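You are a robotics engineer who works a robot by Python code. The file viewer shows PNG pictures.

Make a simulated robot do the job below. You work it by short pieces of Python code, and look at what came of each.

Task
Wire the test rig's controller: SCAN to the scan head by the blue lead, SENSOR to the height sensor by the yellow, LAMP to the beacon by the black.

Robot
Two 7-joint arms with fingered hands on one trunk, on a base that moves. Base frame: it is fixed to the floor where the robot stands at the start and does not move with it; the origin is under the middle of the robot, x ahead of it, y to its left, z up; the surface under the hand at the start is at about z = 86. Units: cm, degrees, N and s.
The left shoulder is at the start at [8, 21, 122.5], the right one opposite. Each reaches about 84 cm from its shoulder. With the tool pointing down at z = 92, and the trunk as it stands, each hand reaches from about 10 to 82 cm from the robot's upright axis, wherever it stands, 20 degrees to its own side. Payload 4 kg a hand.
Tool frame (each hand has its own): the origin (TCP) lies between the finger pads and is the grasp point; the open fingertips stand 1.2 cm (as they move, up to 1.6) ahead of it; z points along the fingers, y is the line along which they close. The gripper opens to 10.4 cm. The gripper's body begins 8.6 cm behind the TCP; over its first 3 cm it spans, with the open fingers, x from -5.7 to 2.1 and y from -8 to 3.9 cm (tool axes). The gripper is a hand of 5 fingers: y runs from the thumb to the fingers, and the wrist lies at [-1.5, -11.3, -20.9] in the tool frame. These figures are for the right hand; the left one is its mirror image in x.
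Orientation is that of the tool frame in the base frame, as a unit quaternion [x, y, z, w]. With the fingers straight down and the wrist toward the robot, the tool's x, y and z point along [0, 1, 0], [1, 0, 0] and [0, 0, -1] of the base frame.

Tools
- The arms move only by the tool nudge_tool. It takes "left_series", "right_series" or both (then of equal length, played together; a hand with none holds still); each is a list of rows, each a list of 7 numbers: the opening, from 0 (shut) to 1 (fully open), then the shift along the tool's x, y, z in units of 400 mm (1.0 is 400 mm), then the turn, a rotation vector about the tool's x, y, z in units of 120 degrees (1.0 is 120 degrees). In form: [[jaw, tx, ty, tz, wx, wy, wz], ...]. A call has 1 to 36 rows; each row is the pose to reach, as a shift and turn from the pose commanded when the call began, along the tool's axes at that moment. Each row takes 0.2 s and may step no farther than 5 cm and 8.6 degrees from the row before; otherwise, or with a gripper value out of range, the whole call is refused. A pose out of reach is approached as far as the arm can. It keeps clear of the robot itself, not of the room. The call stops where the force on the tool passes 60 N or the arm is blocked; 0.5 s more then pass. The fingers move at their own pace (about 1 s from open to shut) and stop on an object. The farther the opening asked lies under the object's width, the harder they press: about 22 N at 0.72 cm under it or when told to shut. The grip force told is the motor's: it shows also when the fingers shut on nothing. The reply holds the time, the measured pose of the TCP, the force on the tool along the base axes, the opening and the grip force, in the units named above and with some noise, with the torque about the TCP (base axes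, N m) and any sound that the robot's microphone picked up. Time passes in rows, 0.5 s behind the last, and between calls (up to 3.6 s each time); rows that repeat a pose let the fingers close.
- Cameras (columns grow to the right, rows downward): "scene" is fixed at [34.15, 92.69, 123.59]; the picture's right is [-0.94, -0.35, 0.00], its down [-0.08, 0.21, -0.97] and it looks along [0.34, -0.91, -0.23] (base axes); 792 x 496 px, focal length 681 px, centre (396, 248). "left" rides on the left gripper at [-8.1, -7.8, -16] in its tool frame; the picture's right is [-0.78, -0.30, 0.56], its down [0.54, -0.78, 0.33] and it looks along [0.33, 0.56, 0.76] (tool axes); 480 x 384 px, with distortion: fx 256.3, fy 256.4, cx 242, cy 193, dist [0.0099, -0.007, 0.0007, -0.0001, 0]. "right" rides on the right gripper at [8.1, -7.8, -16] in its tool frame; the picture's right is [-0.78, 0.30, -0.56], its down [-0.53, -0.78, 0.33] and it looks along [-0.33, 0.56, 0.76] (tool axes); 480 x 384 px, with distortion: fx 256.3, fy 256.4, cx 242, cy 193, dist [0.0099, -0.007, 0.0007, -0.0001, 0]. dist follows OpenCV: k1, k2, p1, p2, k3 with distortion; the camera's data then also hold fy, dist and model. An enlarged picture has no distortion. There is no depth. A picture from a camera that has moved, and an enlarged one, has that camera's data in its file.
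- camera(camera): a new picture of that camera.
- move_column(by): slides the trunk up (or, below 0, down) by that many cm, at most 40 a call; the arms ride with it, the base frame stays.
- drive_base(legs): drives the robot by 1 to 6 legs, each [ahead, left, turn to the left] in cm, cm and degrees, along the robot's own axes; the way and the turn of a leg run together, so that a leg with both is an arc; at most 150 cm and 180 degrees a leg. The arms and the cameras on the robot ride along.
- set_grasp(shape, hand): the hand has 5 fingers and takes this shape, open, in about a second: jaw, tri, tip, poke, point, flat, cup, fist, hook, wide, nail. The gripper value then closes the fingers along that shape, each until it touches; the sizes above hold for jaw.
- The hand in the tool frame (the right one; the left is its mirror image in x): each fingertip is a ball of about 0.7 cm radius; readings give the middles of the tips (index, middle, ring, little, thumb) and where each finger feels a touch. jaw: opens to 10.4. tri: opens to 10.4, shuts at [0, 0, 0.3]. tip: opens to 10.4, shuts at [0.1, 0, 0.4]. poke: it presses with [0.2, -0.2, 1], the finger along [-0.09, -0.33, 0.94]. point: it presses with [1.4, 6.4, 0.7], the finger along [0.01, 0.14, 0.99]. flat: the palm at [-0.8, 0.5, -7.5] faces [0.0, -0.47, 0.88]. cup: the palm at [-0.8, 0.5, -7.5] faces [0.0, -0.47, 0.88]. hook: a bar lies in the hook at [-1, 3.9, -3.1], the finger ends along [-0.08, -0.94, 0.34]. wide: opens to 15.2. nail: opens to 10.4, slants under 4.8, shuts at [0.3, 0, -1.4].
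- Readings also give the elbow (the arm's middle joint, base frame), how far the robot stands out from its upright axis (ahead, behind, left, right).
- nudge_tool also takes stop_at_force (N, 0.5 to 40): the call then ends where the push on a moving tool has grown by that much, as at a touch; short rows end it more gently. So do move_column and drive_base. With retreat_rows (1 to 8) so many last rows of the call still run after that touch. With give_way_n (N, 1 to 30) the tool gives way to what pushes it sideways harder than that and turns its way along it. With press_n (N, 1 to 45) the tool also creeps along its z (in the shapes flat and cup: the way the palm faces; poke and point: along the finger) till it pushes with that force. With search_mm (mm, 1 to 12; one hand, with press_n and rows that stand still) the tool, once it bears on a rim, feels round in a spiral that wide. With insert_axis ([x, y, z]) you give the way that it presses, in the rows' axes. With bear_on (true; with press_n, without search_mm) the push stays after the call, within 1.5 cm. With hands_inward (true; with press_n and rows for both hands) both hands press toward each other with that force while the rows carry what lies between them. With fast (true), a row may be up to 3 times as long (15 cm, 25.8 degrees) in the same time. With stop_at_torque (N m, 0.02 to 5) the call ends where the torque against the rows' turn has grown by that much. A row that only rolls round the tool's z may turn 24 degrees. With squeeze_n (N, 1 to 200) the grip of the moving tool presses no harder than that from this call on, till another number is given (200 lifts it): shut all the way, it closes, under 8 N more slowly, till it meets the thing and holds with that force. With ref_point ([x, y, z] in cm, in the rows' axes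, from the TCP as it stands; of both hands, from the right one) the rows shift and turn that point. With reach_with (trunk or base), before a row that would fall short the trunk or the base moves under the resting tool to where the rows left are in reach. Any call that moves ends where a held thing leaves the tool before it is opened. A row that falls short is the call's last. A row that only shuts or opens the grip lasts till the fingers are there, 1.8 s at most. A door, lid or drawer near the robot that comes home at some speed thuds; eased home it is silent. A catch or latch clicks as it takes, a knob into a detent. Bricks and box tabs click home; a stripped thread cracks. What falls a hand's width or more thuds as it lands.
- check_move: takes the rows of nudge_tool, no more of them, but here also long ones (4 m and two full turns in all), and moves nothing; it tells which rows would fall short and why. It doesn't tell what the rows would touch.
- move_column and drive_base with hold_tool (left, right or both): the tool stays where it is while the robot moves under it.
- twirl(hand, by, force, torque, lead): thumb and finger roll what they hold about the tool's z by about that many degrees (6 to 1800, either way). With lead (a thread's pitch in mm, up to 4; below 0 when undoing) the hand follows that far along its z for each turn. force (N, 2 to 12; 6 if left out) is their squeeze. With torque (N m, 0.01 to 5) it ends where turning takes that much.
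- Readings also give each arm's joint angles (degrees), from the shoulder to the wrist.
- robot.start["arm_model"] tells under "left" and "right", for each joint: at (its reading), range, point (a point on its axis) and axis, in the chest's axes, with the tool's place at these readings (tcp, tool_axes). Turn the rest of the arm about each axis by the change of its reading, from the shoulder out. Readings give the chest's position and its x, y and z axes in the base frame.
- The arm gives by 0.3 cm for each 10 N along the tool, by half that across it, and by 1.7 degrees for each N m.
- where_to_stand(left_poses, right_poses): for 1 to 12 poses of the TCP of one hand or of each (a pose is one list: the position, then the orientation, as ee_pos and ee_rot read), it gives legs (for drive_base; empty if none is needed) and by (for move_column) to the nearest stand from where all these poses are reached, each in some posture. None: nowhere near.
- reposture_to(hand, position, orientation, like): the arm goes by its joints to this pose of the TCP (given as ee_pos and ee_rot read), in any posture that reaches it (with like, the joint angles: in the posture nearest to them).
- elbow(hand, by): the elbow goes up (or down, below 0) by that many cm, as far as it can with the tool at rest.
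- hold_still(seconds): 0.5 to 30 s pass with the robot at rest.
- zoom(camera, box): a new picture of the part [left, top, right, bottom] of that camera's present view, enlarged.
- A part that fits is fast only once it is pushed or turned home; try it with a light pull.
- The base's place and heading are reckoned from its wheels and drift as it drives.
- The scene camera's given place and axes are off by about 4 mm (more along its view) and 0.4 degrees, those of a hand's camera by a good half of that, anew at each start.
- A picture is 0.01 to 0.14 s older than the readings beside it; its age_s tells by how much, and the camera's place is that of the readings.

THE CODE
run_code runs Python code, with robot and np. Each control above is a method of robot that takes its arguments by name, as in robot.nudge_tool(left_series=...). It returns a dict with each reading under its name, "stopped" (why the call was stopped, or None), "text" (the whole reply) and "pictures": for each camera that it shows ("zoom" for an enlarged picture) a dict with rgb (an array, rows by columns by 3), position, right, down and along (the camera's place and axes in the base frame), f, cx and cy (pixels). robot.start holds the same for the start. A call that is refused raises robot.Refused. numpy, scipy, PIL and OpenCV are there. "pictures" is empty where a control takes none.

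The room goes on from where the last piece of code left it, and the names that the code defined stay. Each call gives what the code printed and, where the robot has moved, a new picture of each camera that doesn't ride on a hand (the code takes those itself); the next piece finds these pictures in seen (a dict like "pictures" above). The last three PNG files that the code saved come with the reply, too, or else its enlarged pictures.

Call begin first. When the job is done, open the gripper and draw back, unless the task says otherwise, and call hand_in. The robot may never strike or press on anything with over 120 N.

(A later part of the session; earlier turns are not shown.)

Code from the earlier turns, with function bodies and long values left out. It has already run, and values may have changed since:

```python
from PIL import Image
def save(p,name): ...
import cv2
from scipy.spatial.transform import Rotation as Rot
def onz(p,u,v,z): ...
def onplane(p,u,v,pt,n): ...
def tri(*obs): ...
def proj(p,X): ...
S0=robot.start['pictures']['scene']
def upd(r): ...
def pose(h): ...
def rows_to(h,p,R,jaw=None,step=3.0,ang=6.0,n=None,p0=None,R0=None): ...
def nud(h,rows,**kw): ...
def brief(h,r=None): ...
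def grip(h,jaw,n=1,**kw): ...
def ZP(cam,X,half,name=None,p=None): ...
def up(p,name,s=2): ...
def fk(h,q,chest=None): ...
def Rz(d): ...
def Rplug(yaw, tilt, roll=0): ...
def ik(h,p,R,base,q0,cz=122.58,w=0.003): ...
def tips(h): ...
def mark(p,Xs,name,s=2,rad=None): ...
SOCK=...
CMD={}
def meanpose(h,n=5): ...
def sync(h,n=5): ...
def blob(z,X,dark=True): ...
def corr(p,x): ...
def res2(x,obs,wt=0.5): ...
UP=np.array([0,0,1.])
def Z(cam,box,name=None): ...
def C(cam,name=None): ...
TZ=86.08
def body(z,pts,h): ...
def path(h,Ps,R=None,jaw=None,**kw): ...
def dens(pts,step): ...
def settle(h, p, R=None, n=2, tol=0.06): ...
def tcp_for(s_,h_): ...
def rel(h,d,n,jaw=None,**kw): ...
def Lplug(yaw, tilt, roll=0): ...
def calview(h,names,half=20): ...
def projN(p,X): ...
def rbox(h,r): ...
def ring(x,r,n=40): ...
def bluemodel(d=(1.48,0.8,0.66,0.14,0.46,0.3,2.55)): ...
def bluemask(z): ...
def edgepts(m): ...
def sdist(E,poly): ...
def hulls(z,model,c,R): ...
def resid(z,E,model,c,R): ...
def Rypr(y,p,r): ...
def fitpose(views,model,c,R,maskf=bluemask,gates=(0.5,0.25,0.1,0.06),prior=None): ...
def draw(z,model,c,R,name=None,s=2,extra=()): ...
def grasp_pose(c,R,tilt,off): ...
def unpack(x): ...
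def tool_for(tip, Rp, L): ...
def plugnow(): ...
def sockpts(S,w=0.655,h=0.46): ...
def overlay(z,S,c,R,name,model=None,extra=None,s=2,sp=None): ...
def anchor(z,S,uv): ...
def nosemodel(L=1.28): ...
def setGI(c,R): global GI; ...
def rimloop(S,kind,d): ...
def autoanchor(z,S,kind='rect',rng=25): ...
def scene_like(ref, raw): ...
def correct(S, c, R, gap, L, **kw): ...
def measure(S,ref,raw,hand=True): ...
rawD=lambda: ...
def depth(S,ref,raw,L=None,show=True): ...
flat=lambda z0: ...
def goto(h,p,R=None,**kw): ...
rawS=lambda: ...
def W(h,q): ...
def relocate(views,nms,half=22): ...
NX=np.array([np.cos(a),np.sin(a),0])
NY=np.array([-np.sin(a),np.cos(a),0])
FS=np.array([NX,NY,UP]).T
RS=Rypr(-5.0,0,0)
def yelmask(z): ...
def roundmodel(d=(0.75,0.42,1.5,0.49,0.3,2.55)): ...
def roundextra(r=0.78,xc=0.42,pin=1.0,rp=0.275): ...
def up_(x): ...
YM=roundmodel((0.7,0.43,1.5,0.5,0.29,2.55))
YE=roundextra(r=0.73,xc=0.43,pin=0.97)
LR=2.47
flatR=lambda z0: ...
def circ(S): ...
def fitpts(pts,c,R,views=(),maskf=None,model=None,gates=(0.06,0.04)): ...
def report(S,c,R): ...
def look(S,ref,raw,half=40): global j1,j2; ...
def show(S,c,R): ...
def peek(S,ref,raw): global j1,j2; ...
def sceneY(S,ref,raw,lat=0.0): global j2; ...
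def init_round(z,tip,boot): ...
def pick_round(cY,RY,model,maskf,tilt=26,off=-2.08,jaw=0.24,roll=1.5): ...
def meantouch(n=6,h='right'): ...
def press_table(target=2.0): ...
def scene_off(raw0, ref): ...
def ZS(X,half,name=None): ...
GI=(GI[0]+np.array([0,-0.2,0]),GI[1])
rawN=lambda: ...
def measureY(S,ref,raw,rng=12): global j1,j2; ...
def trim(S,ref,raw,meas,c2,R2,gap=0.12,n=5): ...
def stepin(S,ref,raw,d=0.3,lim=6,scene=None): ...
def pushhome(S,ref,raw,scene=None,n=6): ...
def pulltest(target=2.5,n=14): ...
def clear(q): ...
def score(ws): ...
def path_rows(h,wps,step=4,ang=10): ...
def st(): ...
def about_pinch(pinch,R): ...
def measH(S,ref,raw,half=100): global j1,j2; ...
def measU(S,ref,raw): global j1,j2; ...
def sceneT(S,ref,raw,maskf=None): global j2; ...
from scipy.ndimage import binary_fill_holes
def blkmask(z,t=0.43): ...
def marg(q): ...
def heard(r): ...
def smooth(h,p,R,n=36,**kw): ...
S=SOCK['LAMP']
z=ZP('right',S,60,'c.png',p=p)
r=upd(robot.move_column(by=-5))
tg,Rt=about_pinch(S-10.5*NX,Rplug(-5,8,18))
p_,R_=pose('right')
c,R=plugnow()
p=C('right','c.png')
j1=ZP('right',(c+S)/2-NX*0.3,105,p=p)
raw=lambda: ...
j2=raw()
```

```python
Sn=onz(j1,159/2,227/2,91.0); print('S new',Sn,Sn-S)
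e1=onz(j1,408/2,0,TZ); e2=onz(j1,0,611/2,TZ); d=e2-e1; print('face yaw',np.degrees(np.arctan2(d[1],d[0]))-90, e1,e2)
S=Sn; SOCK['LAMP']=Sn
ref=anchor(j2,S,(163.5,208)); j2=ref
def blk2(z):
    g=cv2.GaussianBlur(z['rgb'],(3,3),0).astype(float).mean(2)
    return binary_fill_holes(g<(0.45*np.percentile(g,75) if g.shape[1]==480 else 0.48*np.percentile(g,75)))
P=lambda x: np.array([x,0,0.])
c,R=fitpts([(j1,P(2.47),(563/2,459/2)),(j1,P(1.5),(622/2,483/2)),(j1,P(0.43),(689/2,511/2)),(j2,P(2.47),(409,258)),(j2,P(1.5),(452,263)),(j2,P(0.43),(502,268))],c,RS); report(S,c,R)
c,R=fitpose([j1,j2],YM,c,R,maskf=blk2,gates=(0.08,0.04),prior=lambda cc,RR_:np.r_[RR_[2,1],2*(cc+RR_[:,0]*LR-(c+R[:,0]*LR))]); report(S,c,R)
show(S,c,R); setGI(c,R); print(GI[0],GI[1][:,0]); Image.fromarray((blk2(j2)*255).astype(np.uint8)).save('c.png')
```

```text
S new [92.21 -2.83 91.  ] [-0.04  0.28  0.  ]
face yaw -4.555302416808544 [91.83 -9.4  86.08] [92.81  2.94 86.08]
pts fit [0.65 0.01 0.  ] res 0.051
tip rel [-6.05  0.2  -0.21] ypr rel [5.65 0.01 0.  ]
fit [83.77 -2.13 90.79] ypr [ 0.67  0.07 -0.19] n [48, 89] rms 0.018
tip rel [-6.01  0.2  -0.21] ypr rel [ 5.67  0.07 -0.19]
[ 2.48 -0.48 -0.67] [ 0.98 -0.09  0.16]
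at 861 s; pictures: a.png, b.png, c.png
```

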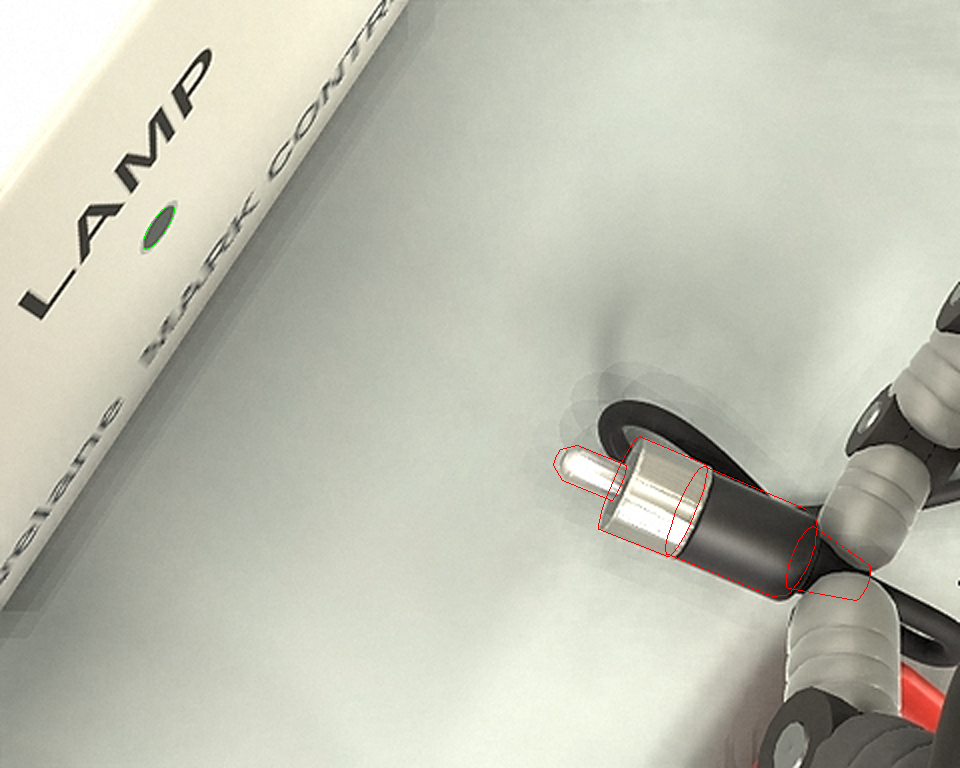

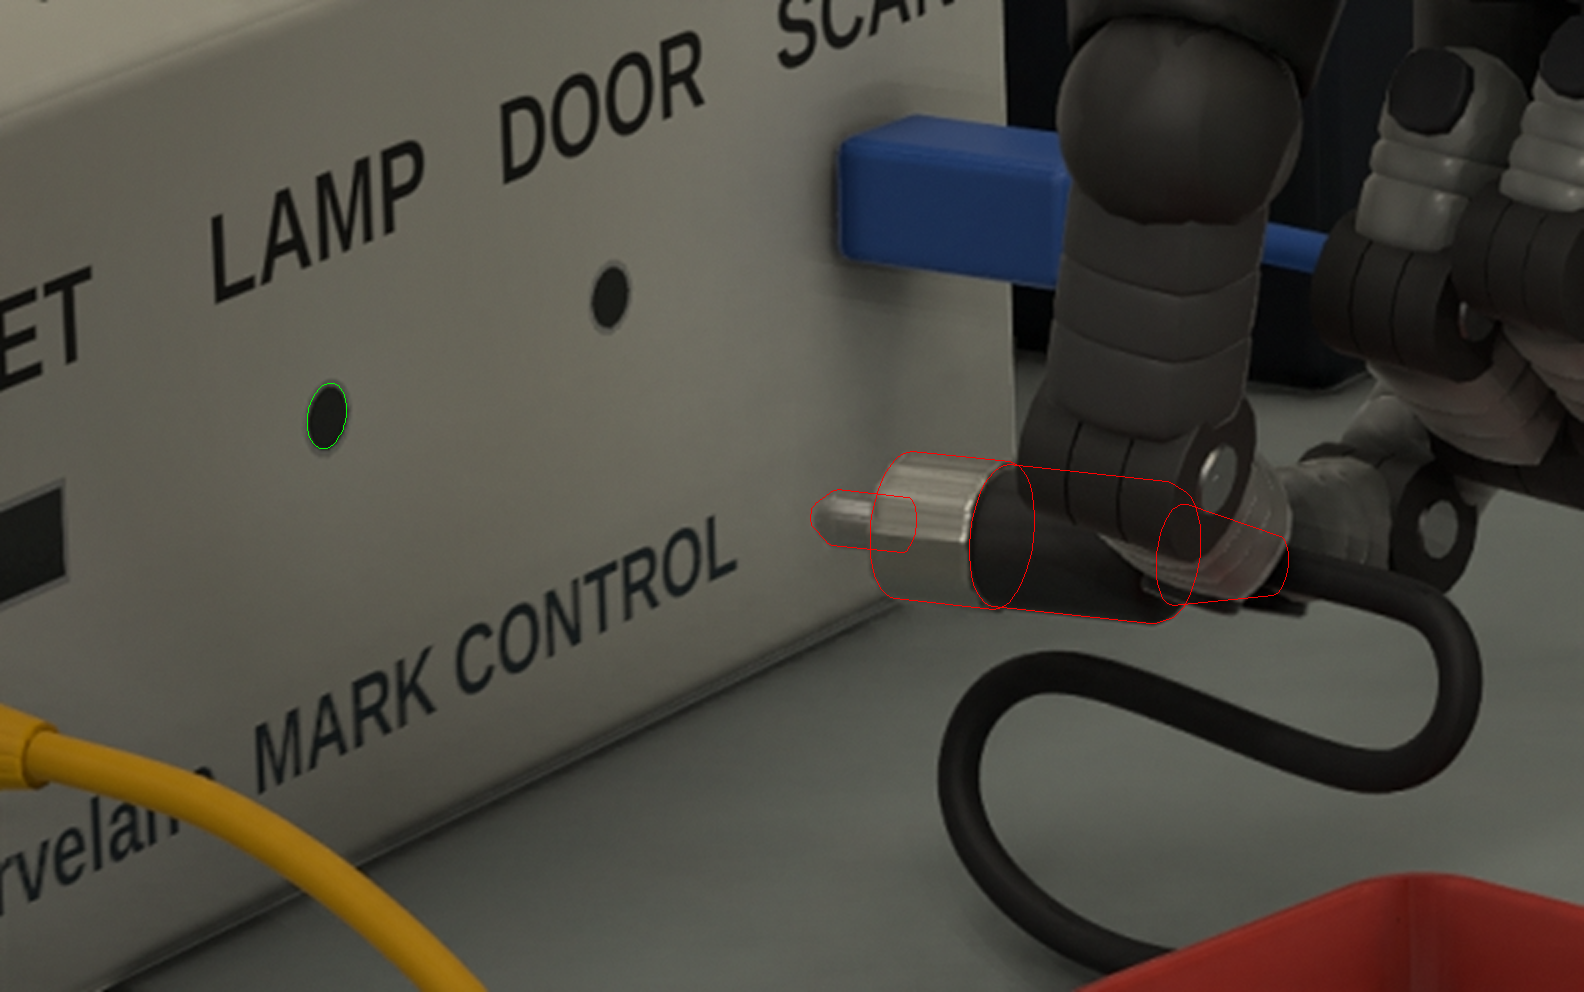

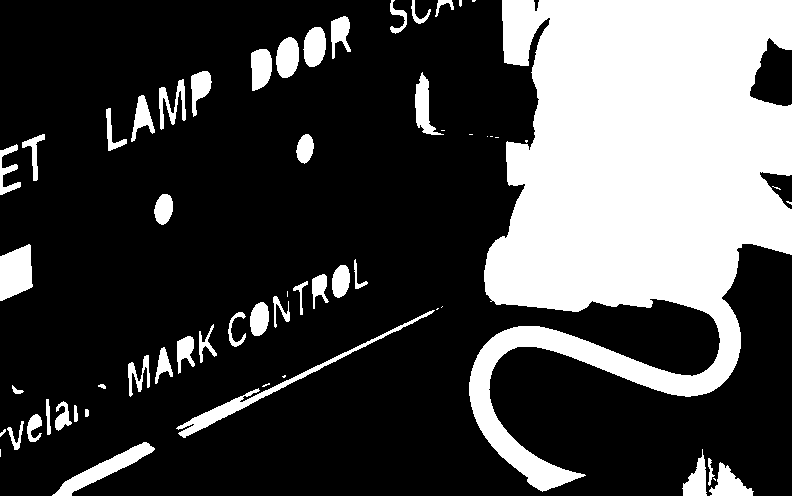

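```python
def setNX(yaw):
    global NX,NY,FS,RS
    RS=Rypr(yaw,0,0); FS=RS.copy(); NX=RS[:,0].copy(); NY=RS[:,1].copy()
print(FS,RS); setNX(-4.7)
correct(S,c,R,3.2,LR,quiet=True); st()
off=(np.array([163.5,208])-projN(raw(),S[None])[0])*48/30
raw=lambda: ZP('scene',S-2.5*NX,30,p=S0); z=raw(); ref=autoanchor(anchor(z,S,projN(z,S[None])[0]+off),S,'round',rng=6)
def measB(S,ref,raw,half=72,anch=True):
    global j1,j2
    c,R=plugnow(); j1=ZP('right',(c+S)/2-NX*0.3,half); j2=scene_like(ref,raw)
    if anch: j1=autoanchor(j1,S,'round',rng=9)
    c,R=fitpose([j1,j2],YM,c,R,maskf=blk2,gates=(0.2,0.1,0.05,0.03),prior=lambda cc,RR_:np.r_[RR_[2,1],0.3*Rot.from_matrix(R.T@RR_).as_rotvec()])
    report(S,c,R); show(S,c,R); setGI(c,R); return c,R
c,R=measB(S,ref,raw)
```

```text
[[ 1.    0.09  0.  ]
 [-0.09  1.    0.  ]
 [ 0.    0.    1.  ]] [[ 1.    0.09  0.  ]
 [-0.09  1.   -0.  ]
 [-0.    0.    1.  ]]
[84.28 -2.21 90.07] [-20.6, 55.1, 61.0, 66.6, -62.6, -85.8, 75.4] [55.18, 17.93, 107.77] w 0.06 g 9.4 F [-0.5, 0.1, -0.7]
fit [86.48 -2.41 91.08] ypr [-5.37  1.03  0.04] n [71, 135] rms 0.011
tip rel [-3.27 -0.09  0.04] ypr rel [-0.67  1.03  0.04]
at 864 s; pictures: scene, a.png, b.png
```

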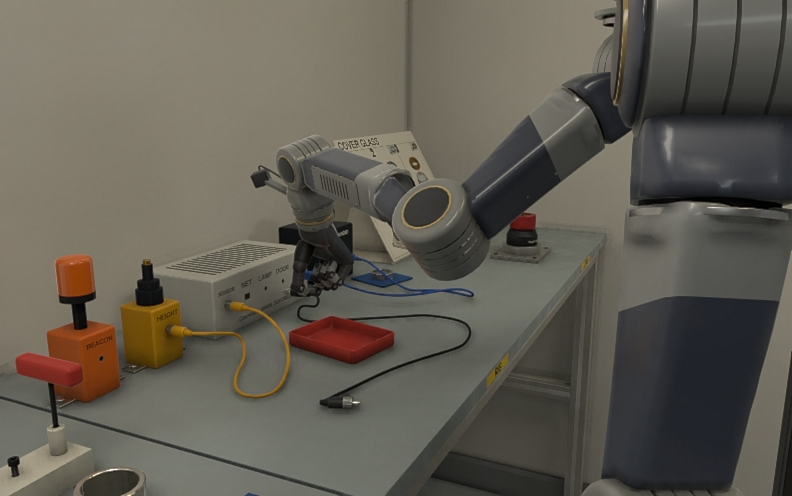

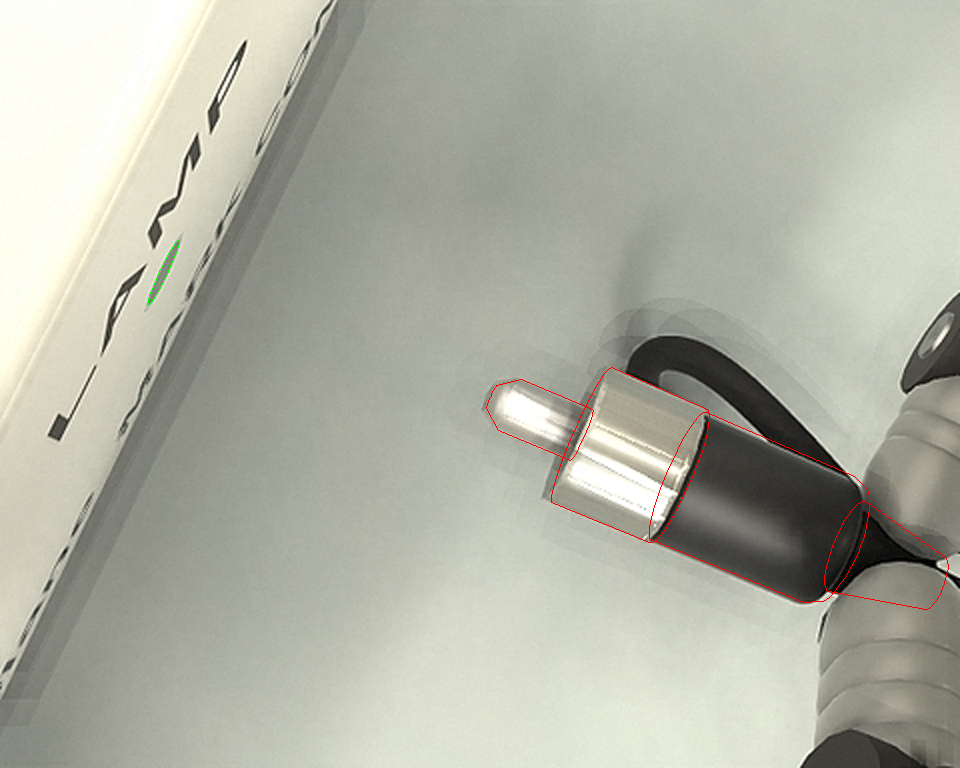

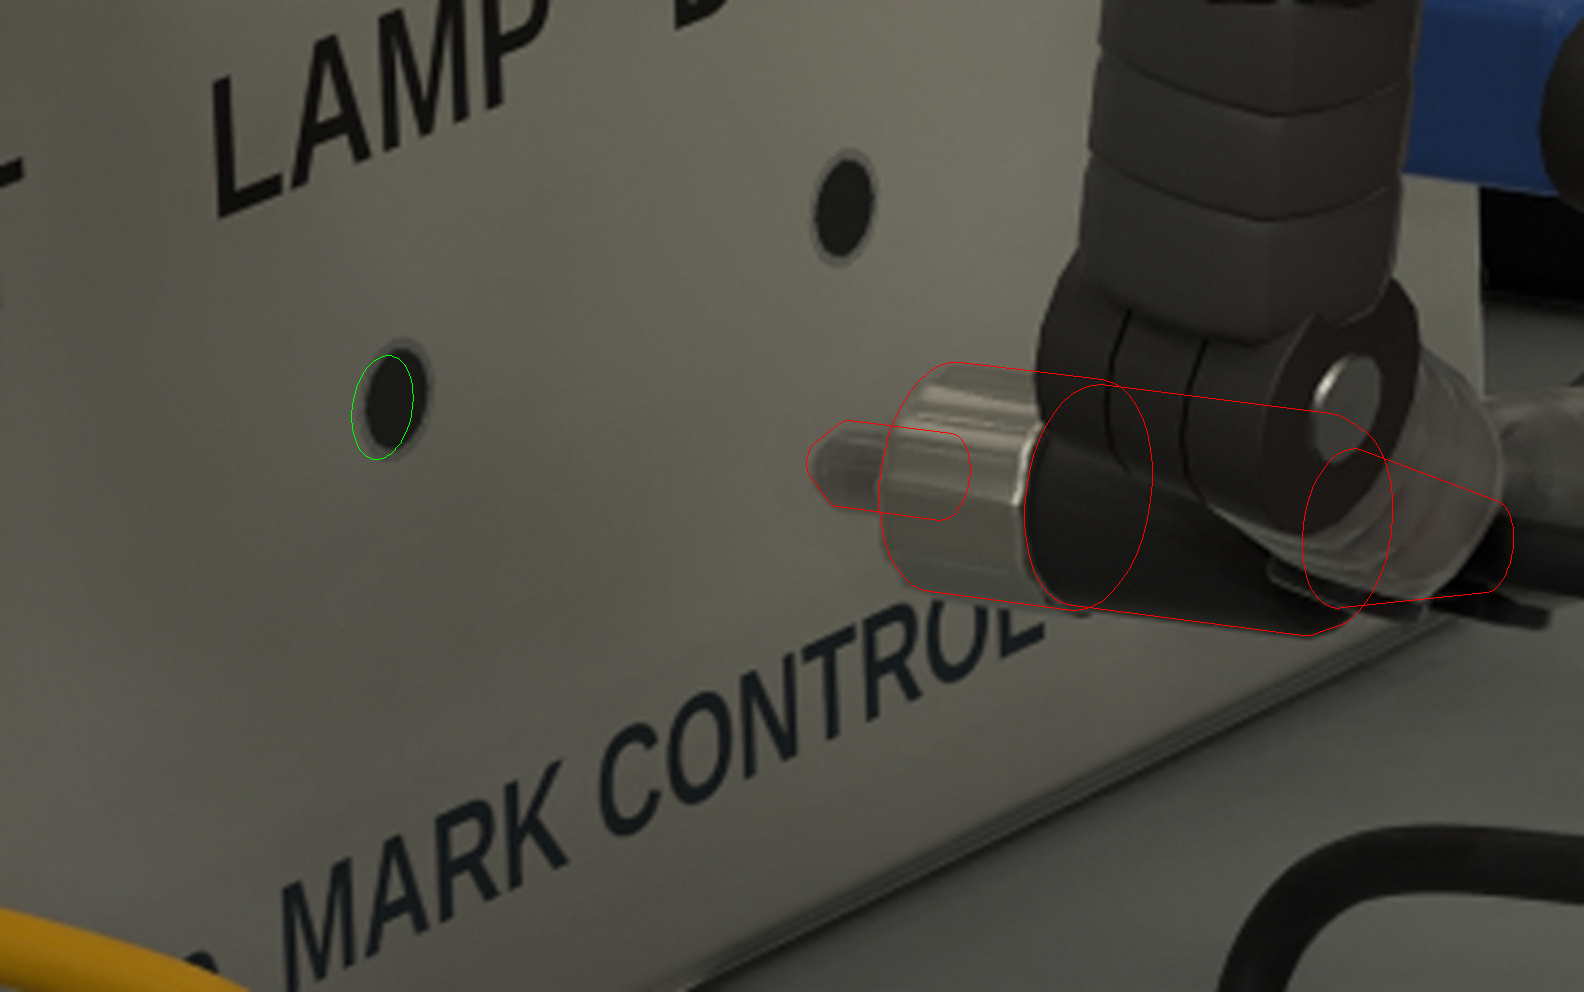

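```python
ref=autoanchor(anchor(raw(),S,(198,200)),S,'round',rng=3)
for i in range(2):
    upd(robot.hold_still(seconds=0.5)); c,R=measB(S,ref,raw)
zz=ZP('right',S+NX*0.3+UP*1.5,110); zz=autoanchor(zz,S,'round',rng=6)
overlay(zz,S,c,R,'a.png',YM,YE,sp=circ(S))
```

```text
fit [86.59 -2.39 91.02] ypr [-3.56  0.4   0.02] n [60, 134] rms 0.012
tip rel [-3.17  0.02  0.01] ypr rel [1.14 0.4  0.02]
fit [86.58 -2.37 91.02] ypr [-3.75  0.1   0.23] n [58, 133] rms 0.012
tip rel [-3.18  0.03  0.02] ypr rel [0.95 0.1  0.23]
at 865 s; pictures: scene, b.png, a.png
```

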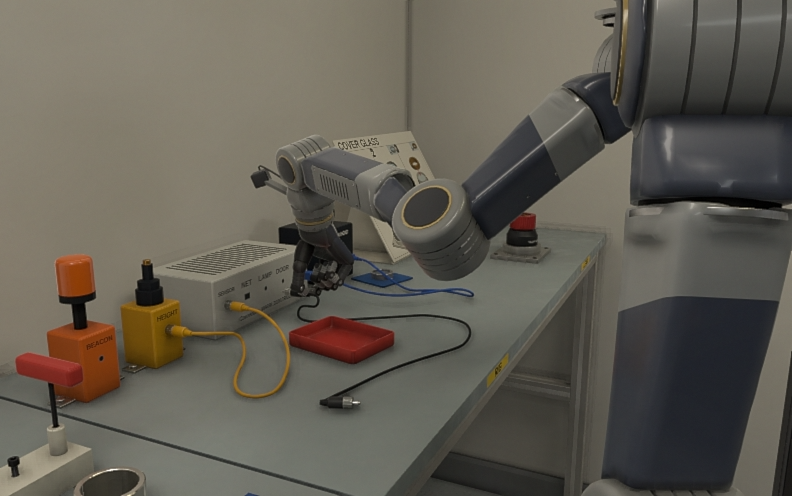

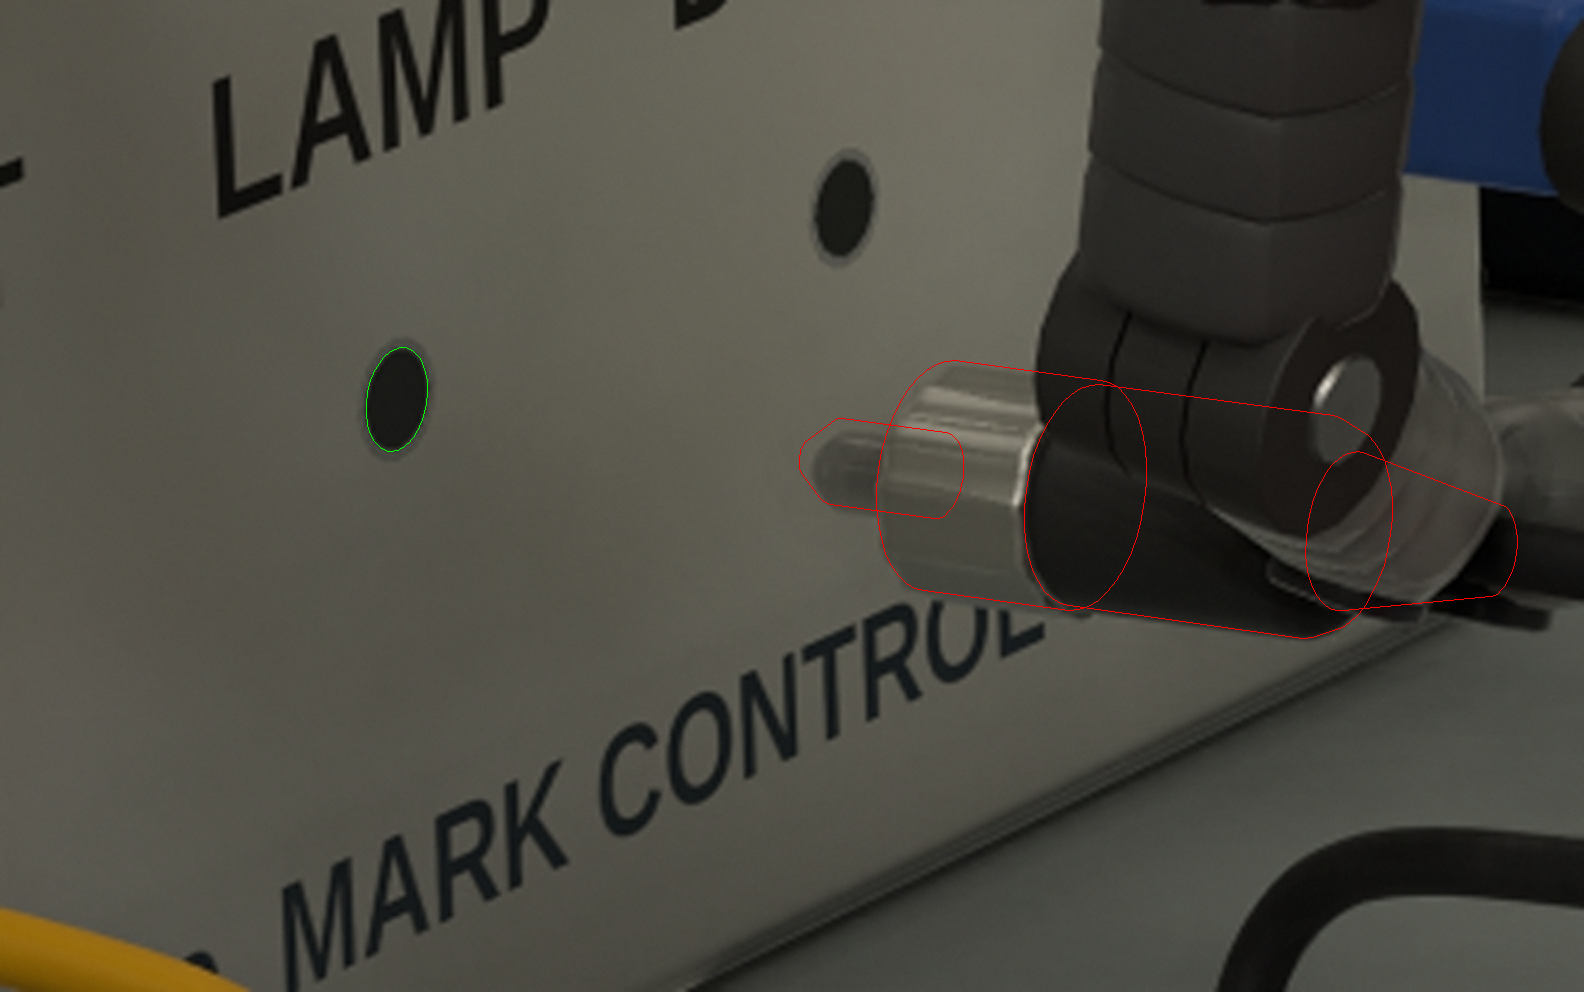

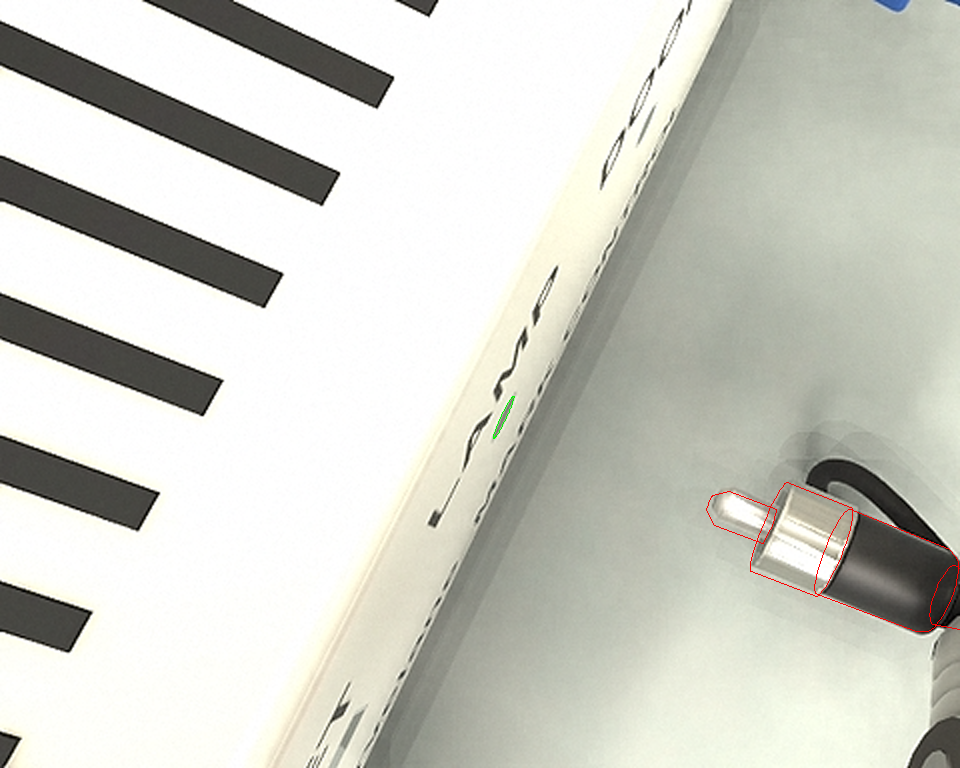

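```python
LM=onz(zz,283/2,274/2,94.3); print(FS.T@(LM-S))
def corner_anchor(z,X,win=5):
    g=cv2.cvtColor(z['rgb'],cv2.COLOR_RGB2GRAY); u=projN(z,X[None])[0]
    Hh=cv2.cornerMinEigenVal(cv2.GaussianBlur(g,(3,3),0),3); x0,y0=int(u[0])-9,int(u[1])-9
    sub=Hh[y0:y0+19,x0:x0+19]; yy,xx=np.mgrid[0:19,0:19]; sub=sub*np.exp(-((xx-9)**2+(yy-9)**2)/200); iy,ix=np.unravel_index(sub.argmax(),sub.shape)
    cs=cv2.cornerSubPix(g,np.array([[[x0+ix,y0+iy]]],np.float32),(win,win),(-1,-1),(3,30,0.01))[0,0]+0.5
    print('landmark shift',cs-u); return anchor(z,X,cs),cs
_,cs=corner_anchor(zz,LM); LM=onz(zz,cs[0],cs[1],94.3)
def measL(S,ref,raw):
    global j1,j2
    c,R=plugnow(); j1,_=corner_anchor(ZP('right',S-NX*0.3+UP*1.5,100),LM); j2=scene_like(ref,raw)
    c,R=fitpose([j1,j2],YM,c,R,maskf=blk2,gates=(0.2,0.1,0.05,0.03),prior=lambda cc,RR_:np.r_[RR_[2,1],0.5*Rot.from_matrix(R.T@RR_).as_rotvec()])
    report(S,c,R); show(S,c,R); setGI(c,R); return c,R
goto('right',CMD['right'][0]+NX*2.7,step=0.3,hold=4,stop_at_force=3,quiet=True); st(); report(S,*plugnow())
c,R=measL(S,ref,raw)
```

```text
[ 2.41 -0.16  3.3 ]
landmark shift [ 0.6  -0.02]
[87.02 -2.37 89.79] [-16.1, 58.3, 59.1, 57.9, -64.0, -84.0, 78.7] [57.2, 16.44, 108.65] w 0.06 g 8.7 F [0.9, 0.3, 0.8]
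tip rel [-0.43  0.08 -0.25] ypr rel [0.95 0.1  0.23]
landmark shift [11.65  4.43]
fit [89.36 -2.7  90.64] ypr [-3.62  4.77  0.01] n [54, 46] rms 0.016
tip rel [-0.39 -0.06 -0.57] ypr rel [1.08 4.77 0.01]
at 868 s; pictures: scene, a.png, b.png
```

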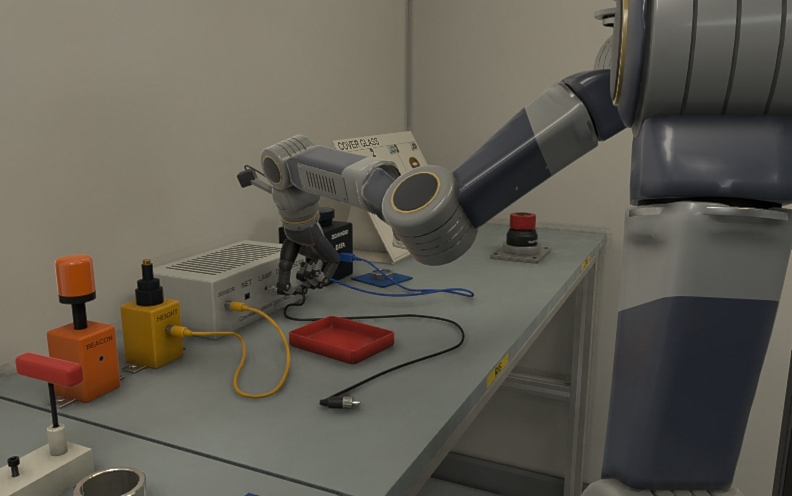

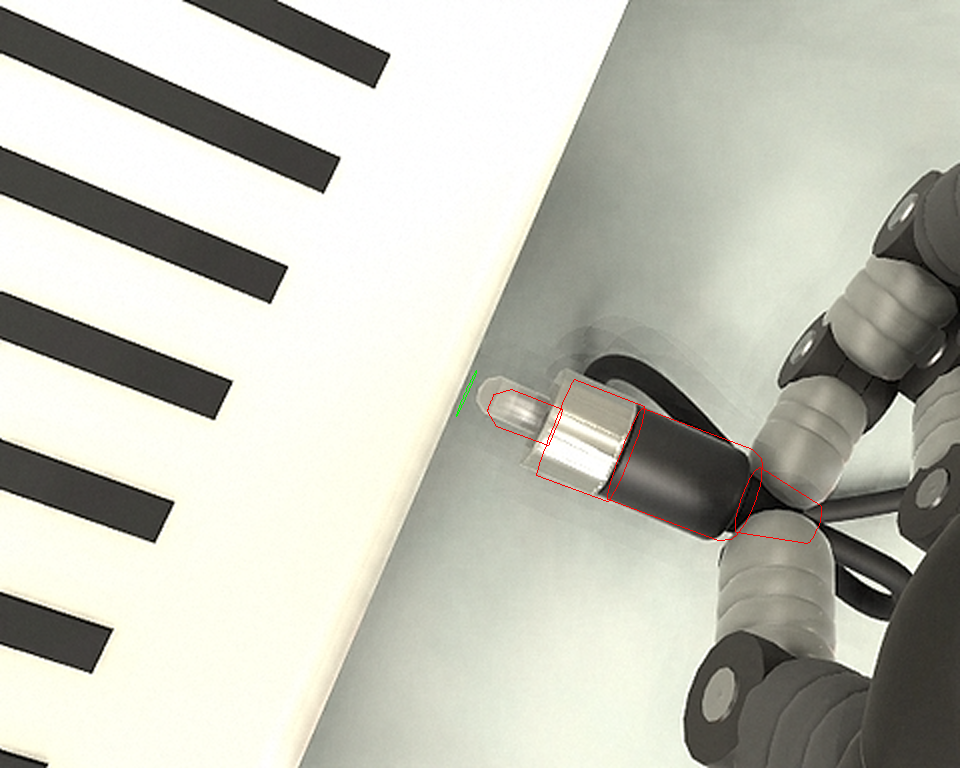

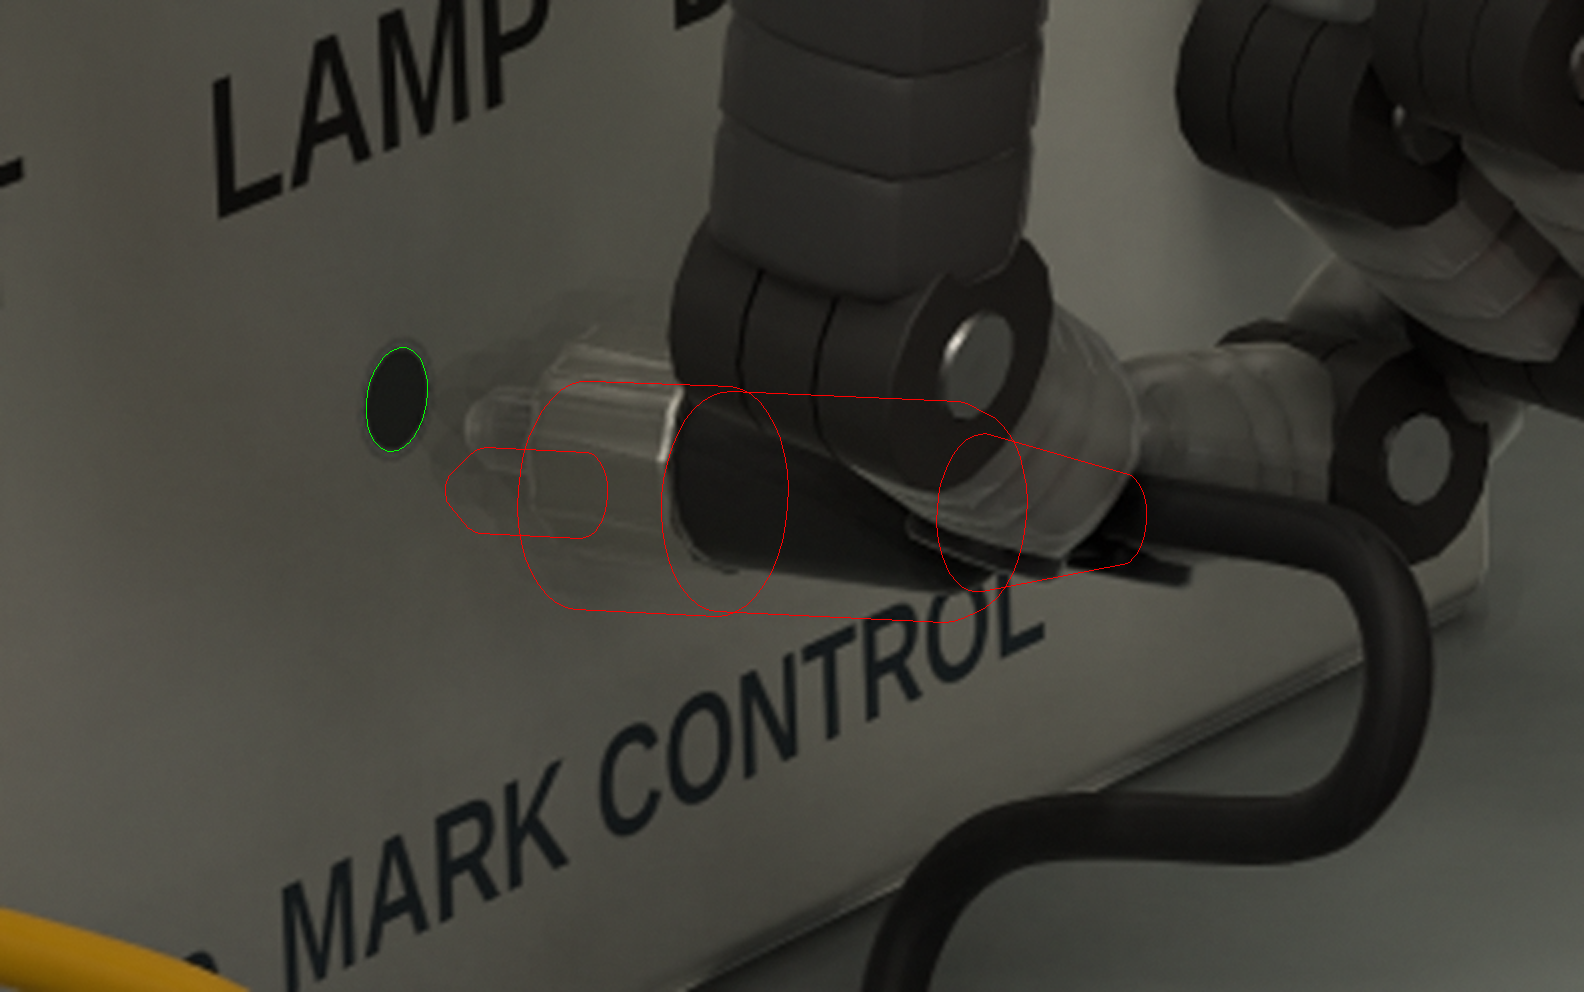

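```python
g=j2['rgb'].astype(float).mean(2); print(np.percentile(g,75),g[265,390],g[300,370],g[280,300])
def blk2(z):
    g=cv2.GaussianBlur(z['rgb'],(3,3),0).astype(float).mean(2)
    return g<(0.42*np.percentile(g,75) if g.shape[1]==480 else 0.47*np.median(g[40:120,20:200]))
j1u=ZP('right',S-NX*0.3+UP*1.5,100)
c,R=fitpts([(j1u,P(2.47),(478/2,393/2)),(j1u,P(0.43),(620/2,448/2)),(j2,P(2.47),(466/2,426/2)),(j2,P(0.43),(728/2,460/2))],c,RS); report(S,c,R)
c,R=fitpose([j1u,j2],YM,c,R,maskf=blk2,gates=(0.06,0.03),prior=lambda cc,RR_:np.r_[RR_[2,1],1*(cc+RR_[:,0]*LR-(c+R[:,0]*LR))]); report(S,c,R); j1=j1u; show(S,c,R); setGI(c,R)
Image.fromarray((blk2(j2)*255).astype(np.uint8)).save('c.png')
```

```text
75.33333333333333 21.333333333333332 76.66666666666667 65.0
pts fit [-4.41  1.35  0.  ] res 0.082
tip rel [-0.5  -0.07 -0.13] ypr rel [0.29 1.35 0.  ]
fit [89.25 -2.67 90.96] ypr [-5.3   0.67  0.13] n [46, 146] rms 0.012
tip rel [-0.49 -0.12 -0.07] ypr rel [-0.6   0.67  0.13]
at 868 s; pictures: a.png, b.png, c.png
```

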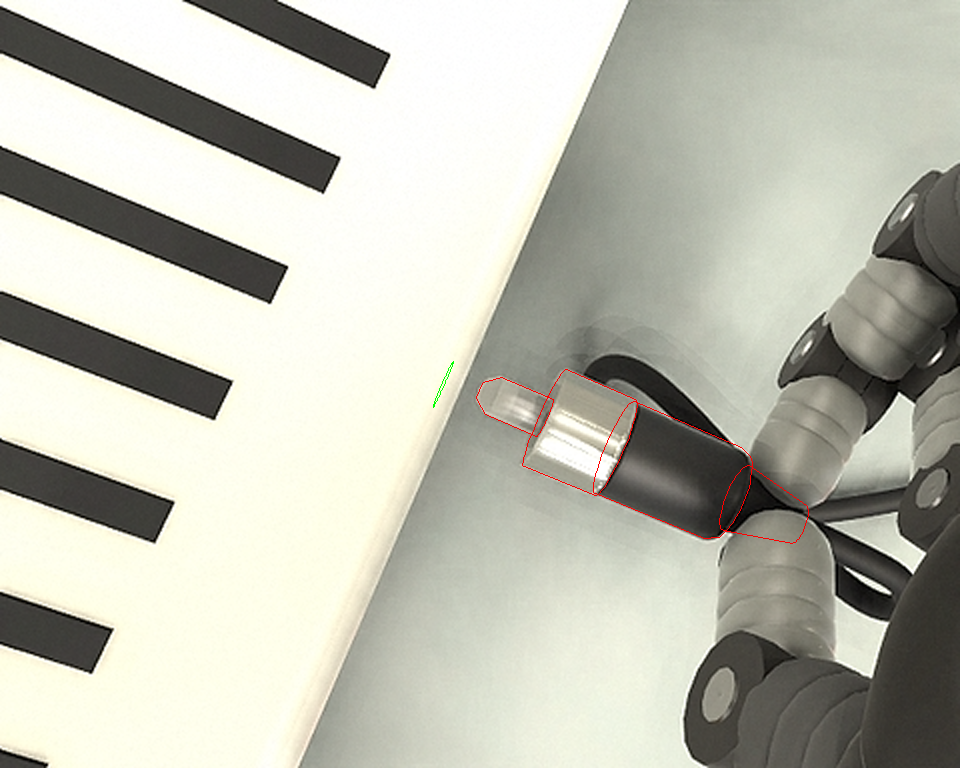

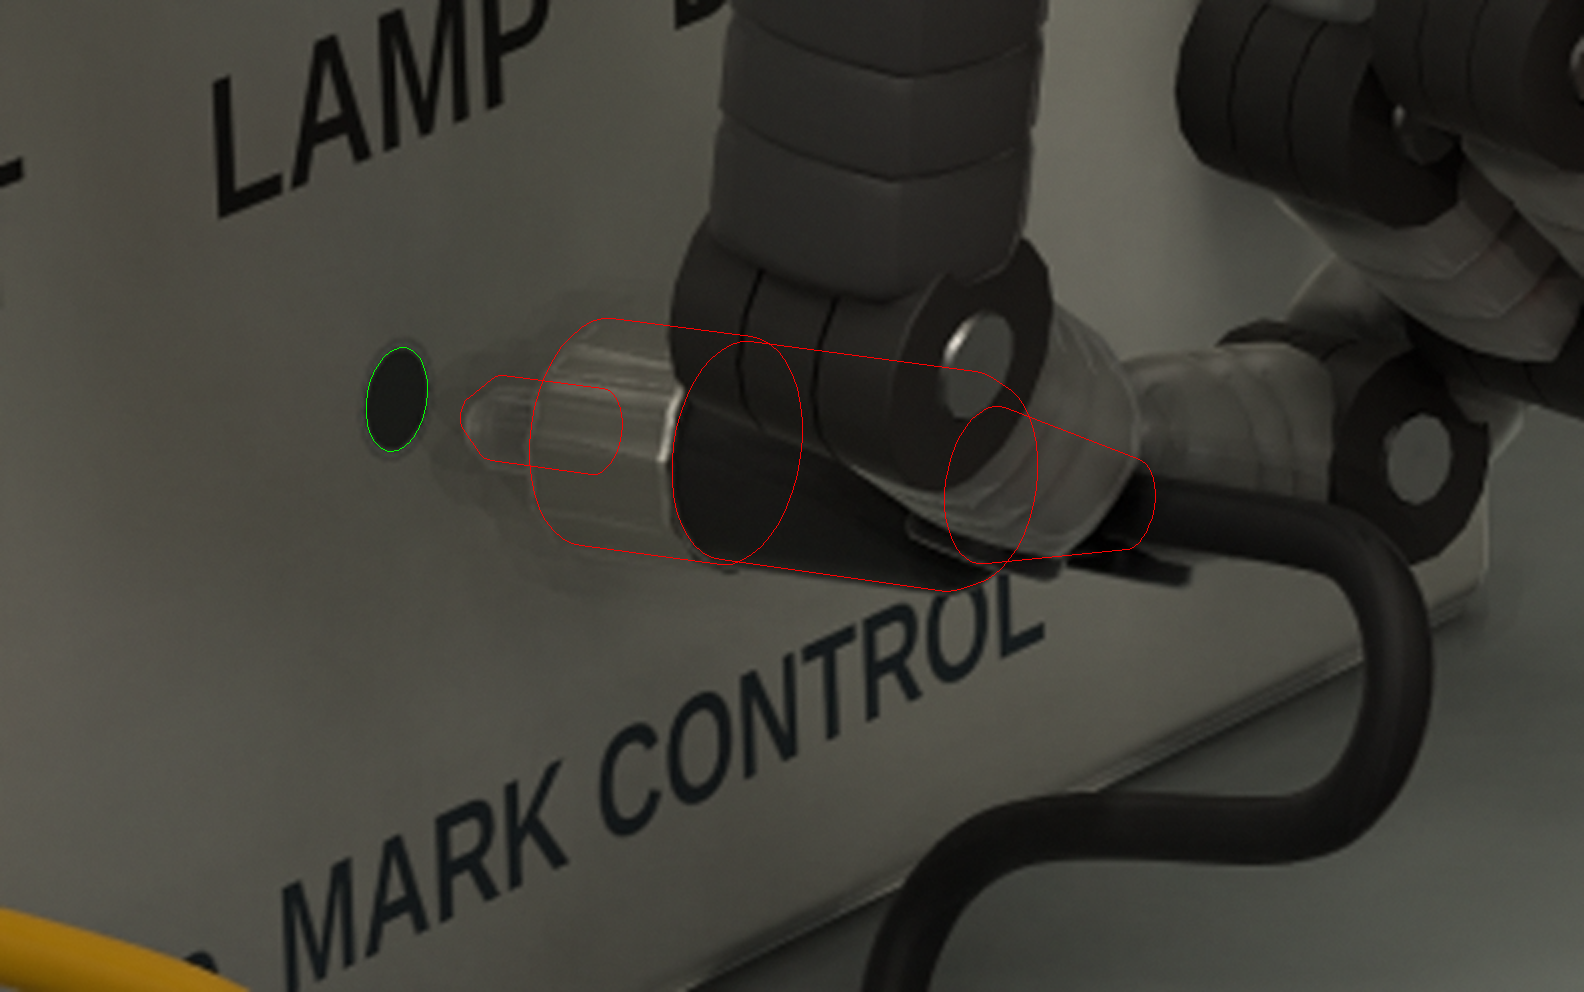

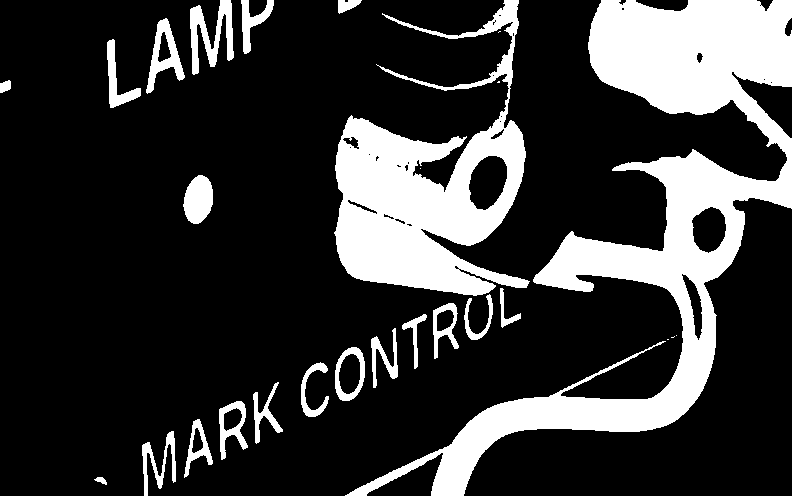

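```python
_,cs2=corner_anchor(anchor(j1u,LM,(287/2,267/2)),LM)
X,e=tri((zz,*cs),(j1u,*cs2)); print(FS.T@(X-S),e); LM=onz(zz,cs[0],cs[1],X[2])
def measL(S,ref,raw):
    global j1,j2
    c,R=plugnow(); j1,_=corner_anchor(ZP('right',S-NX*0.3+UP*1.5,100),LM); j2=scene_like(ref,raw)
    c,R=fitpose([j1,j2],YM,c,R,maskf=blk2,gates=(0.15,0.08,0.05,0.03),prior=lambda cc,RR_:np.r_[RR_[2,1],1.5*Rot.from_matrix(R.T@RR_).as_rotvec()])
    report(S,c,R); show(S,c,R); setGI(c,R); return c,R
goto('right',CMD['right'][0]+NX*0.25+UP*0.11+NY*0.04,step=0.1,hold=4,stop_at_force=3,quiet=True); st(); report(S,*plugnow())
c,R=measL(S,ref,raw)
```

```text
landmark shift [0.73 0.09]
[2.04 0.   4.47] [0.01, 0.01]
[87.23 -2.33 89.94] [-15.9, 58.6, 58.9, 57.2, -64.1, -84.1, 79.1] [57.13, 16.67, 109.04] w 0.07 g 9.4 F [-0.7, 0.8, -0.4]
tip rel [-0.29 -0.06  0.08] ypr rel [-0.6   0.67  0.13]
landmark shift [-3.43 -7.96]
fit [89.54 -2.64 91.01] ypr [-6.22  0.96  0.08] n [21, 143] rms 0.011
tip rel [-0.21 -0.1  -0.03] ypr rel [-1.52  0.96  0.08]
at 869 s; pictures: scene, a.png, b.png
```

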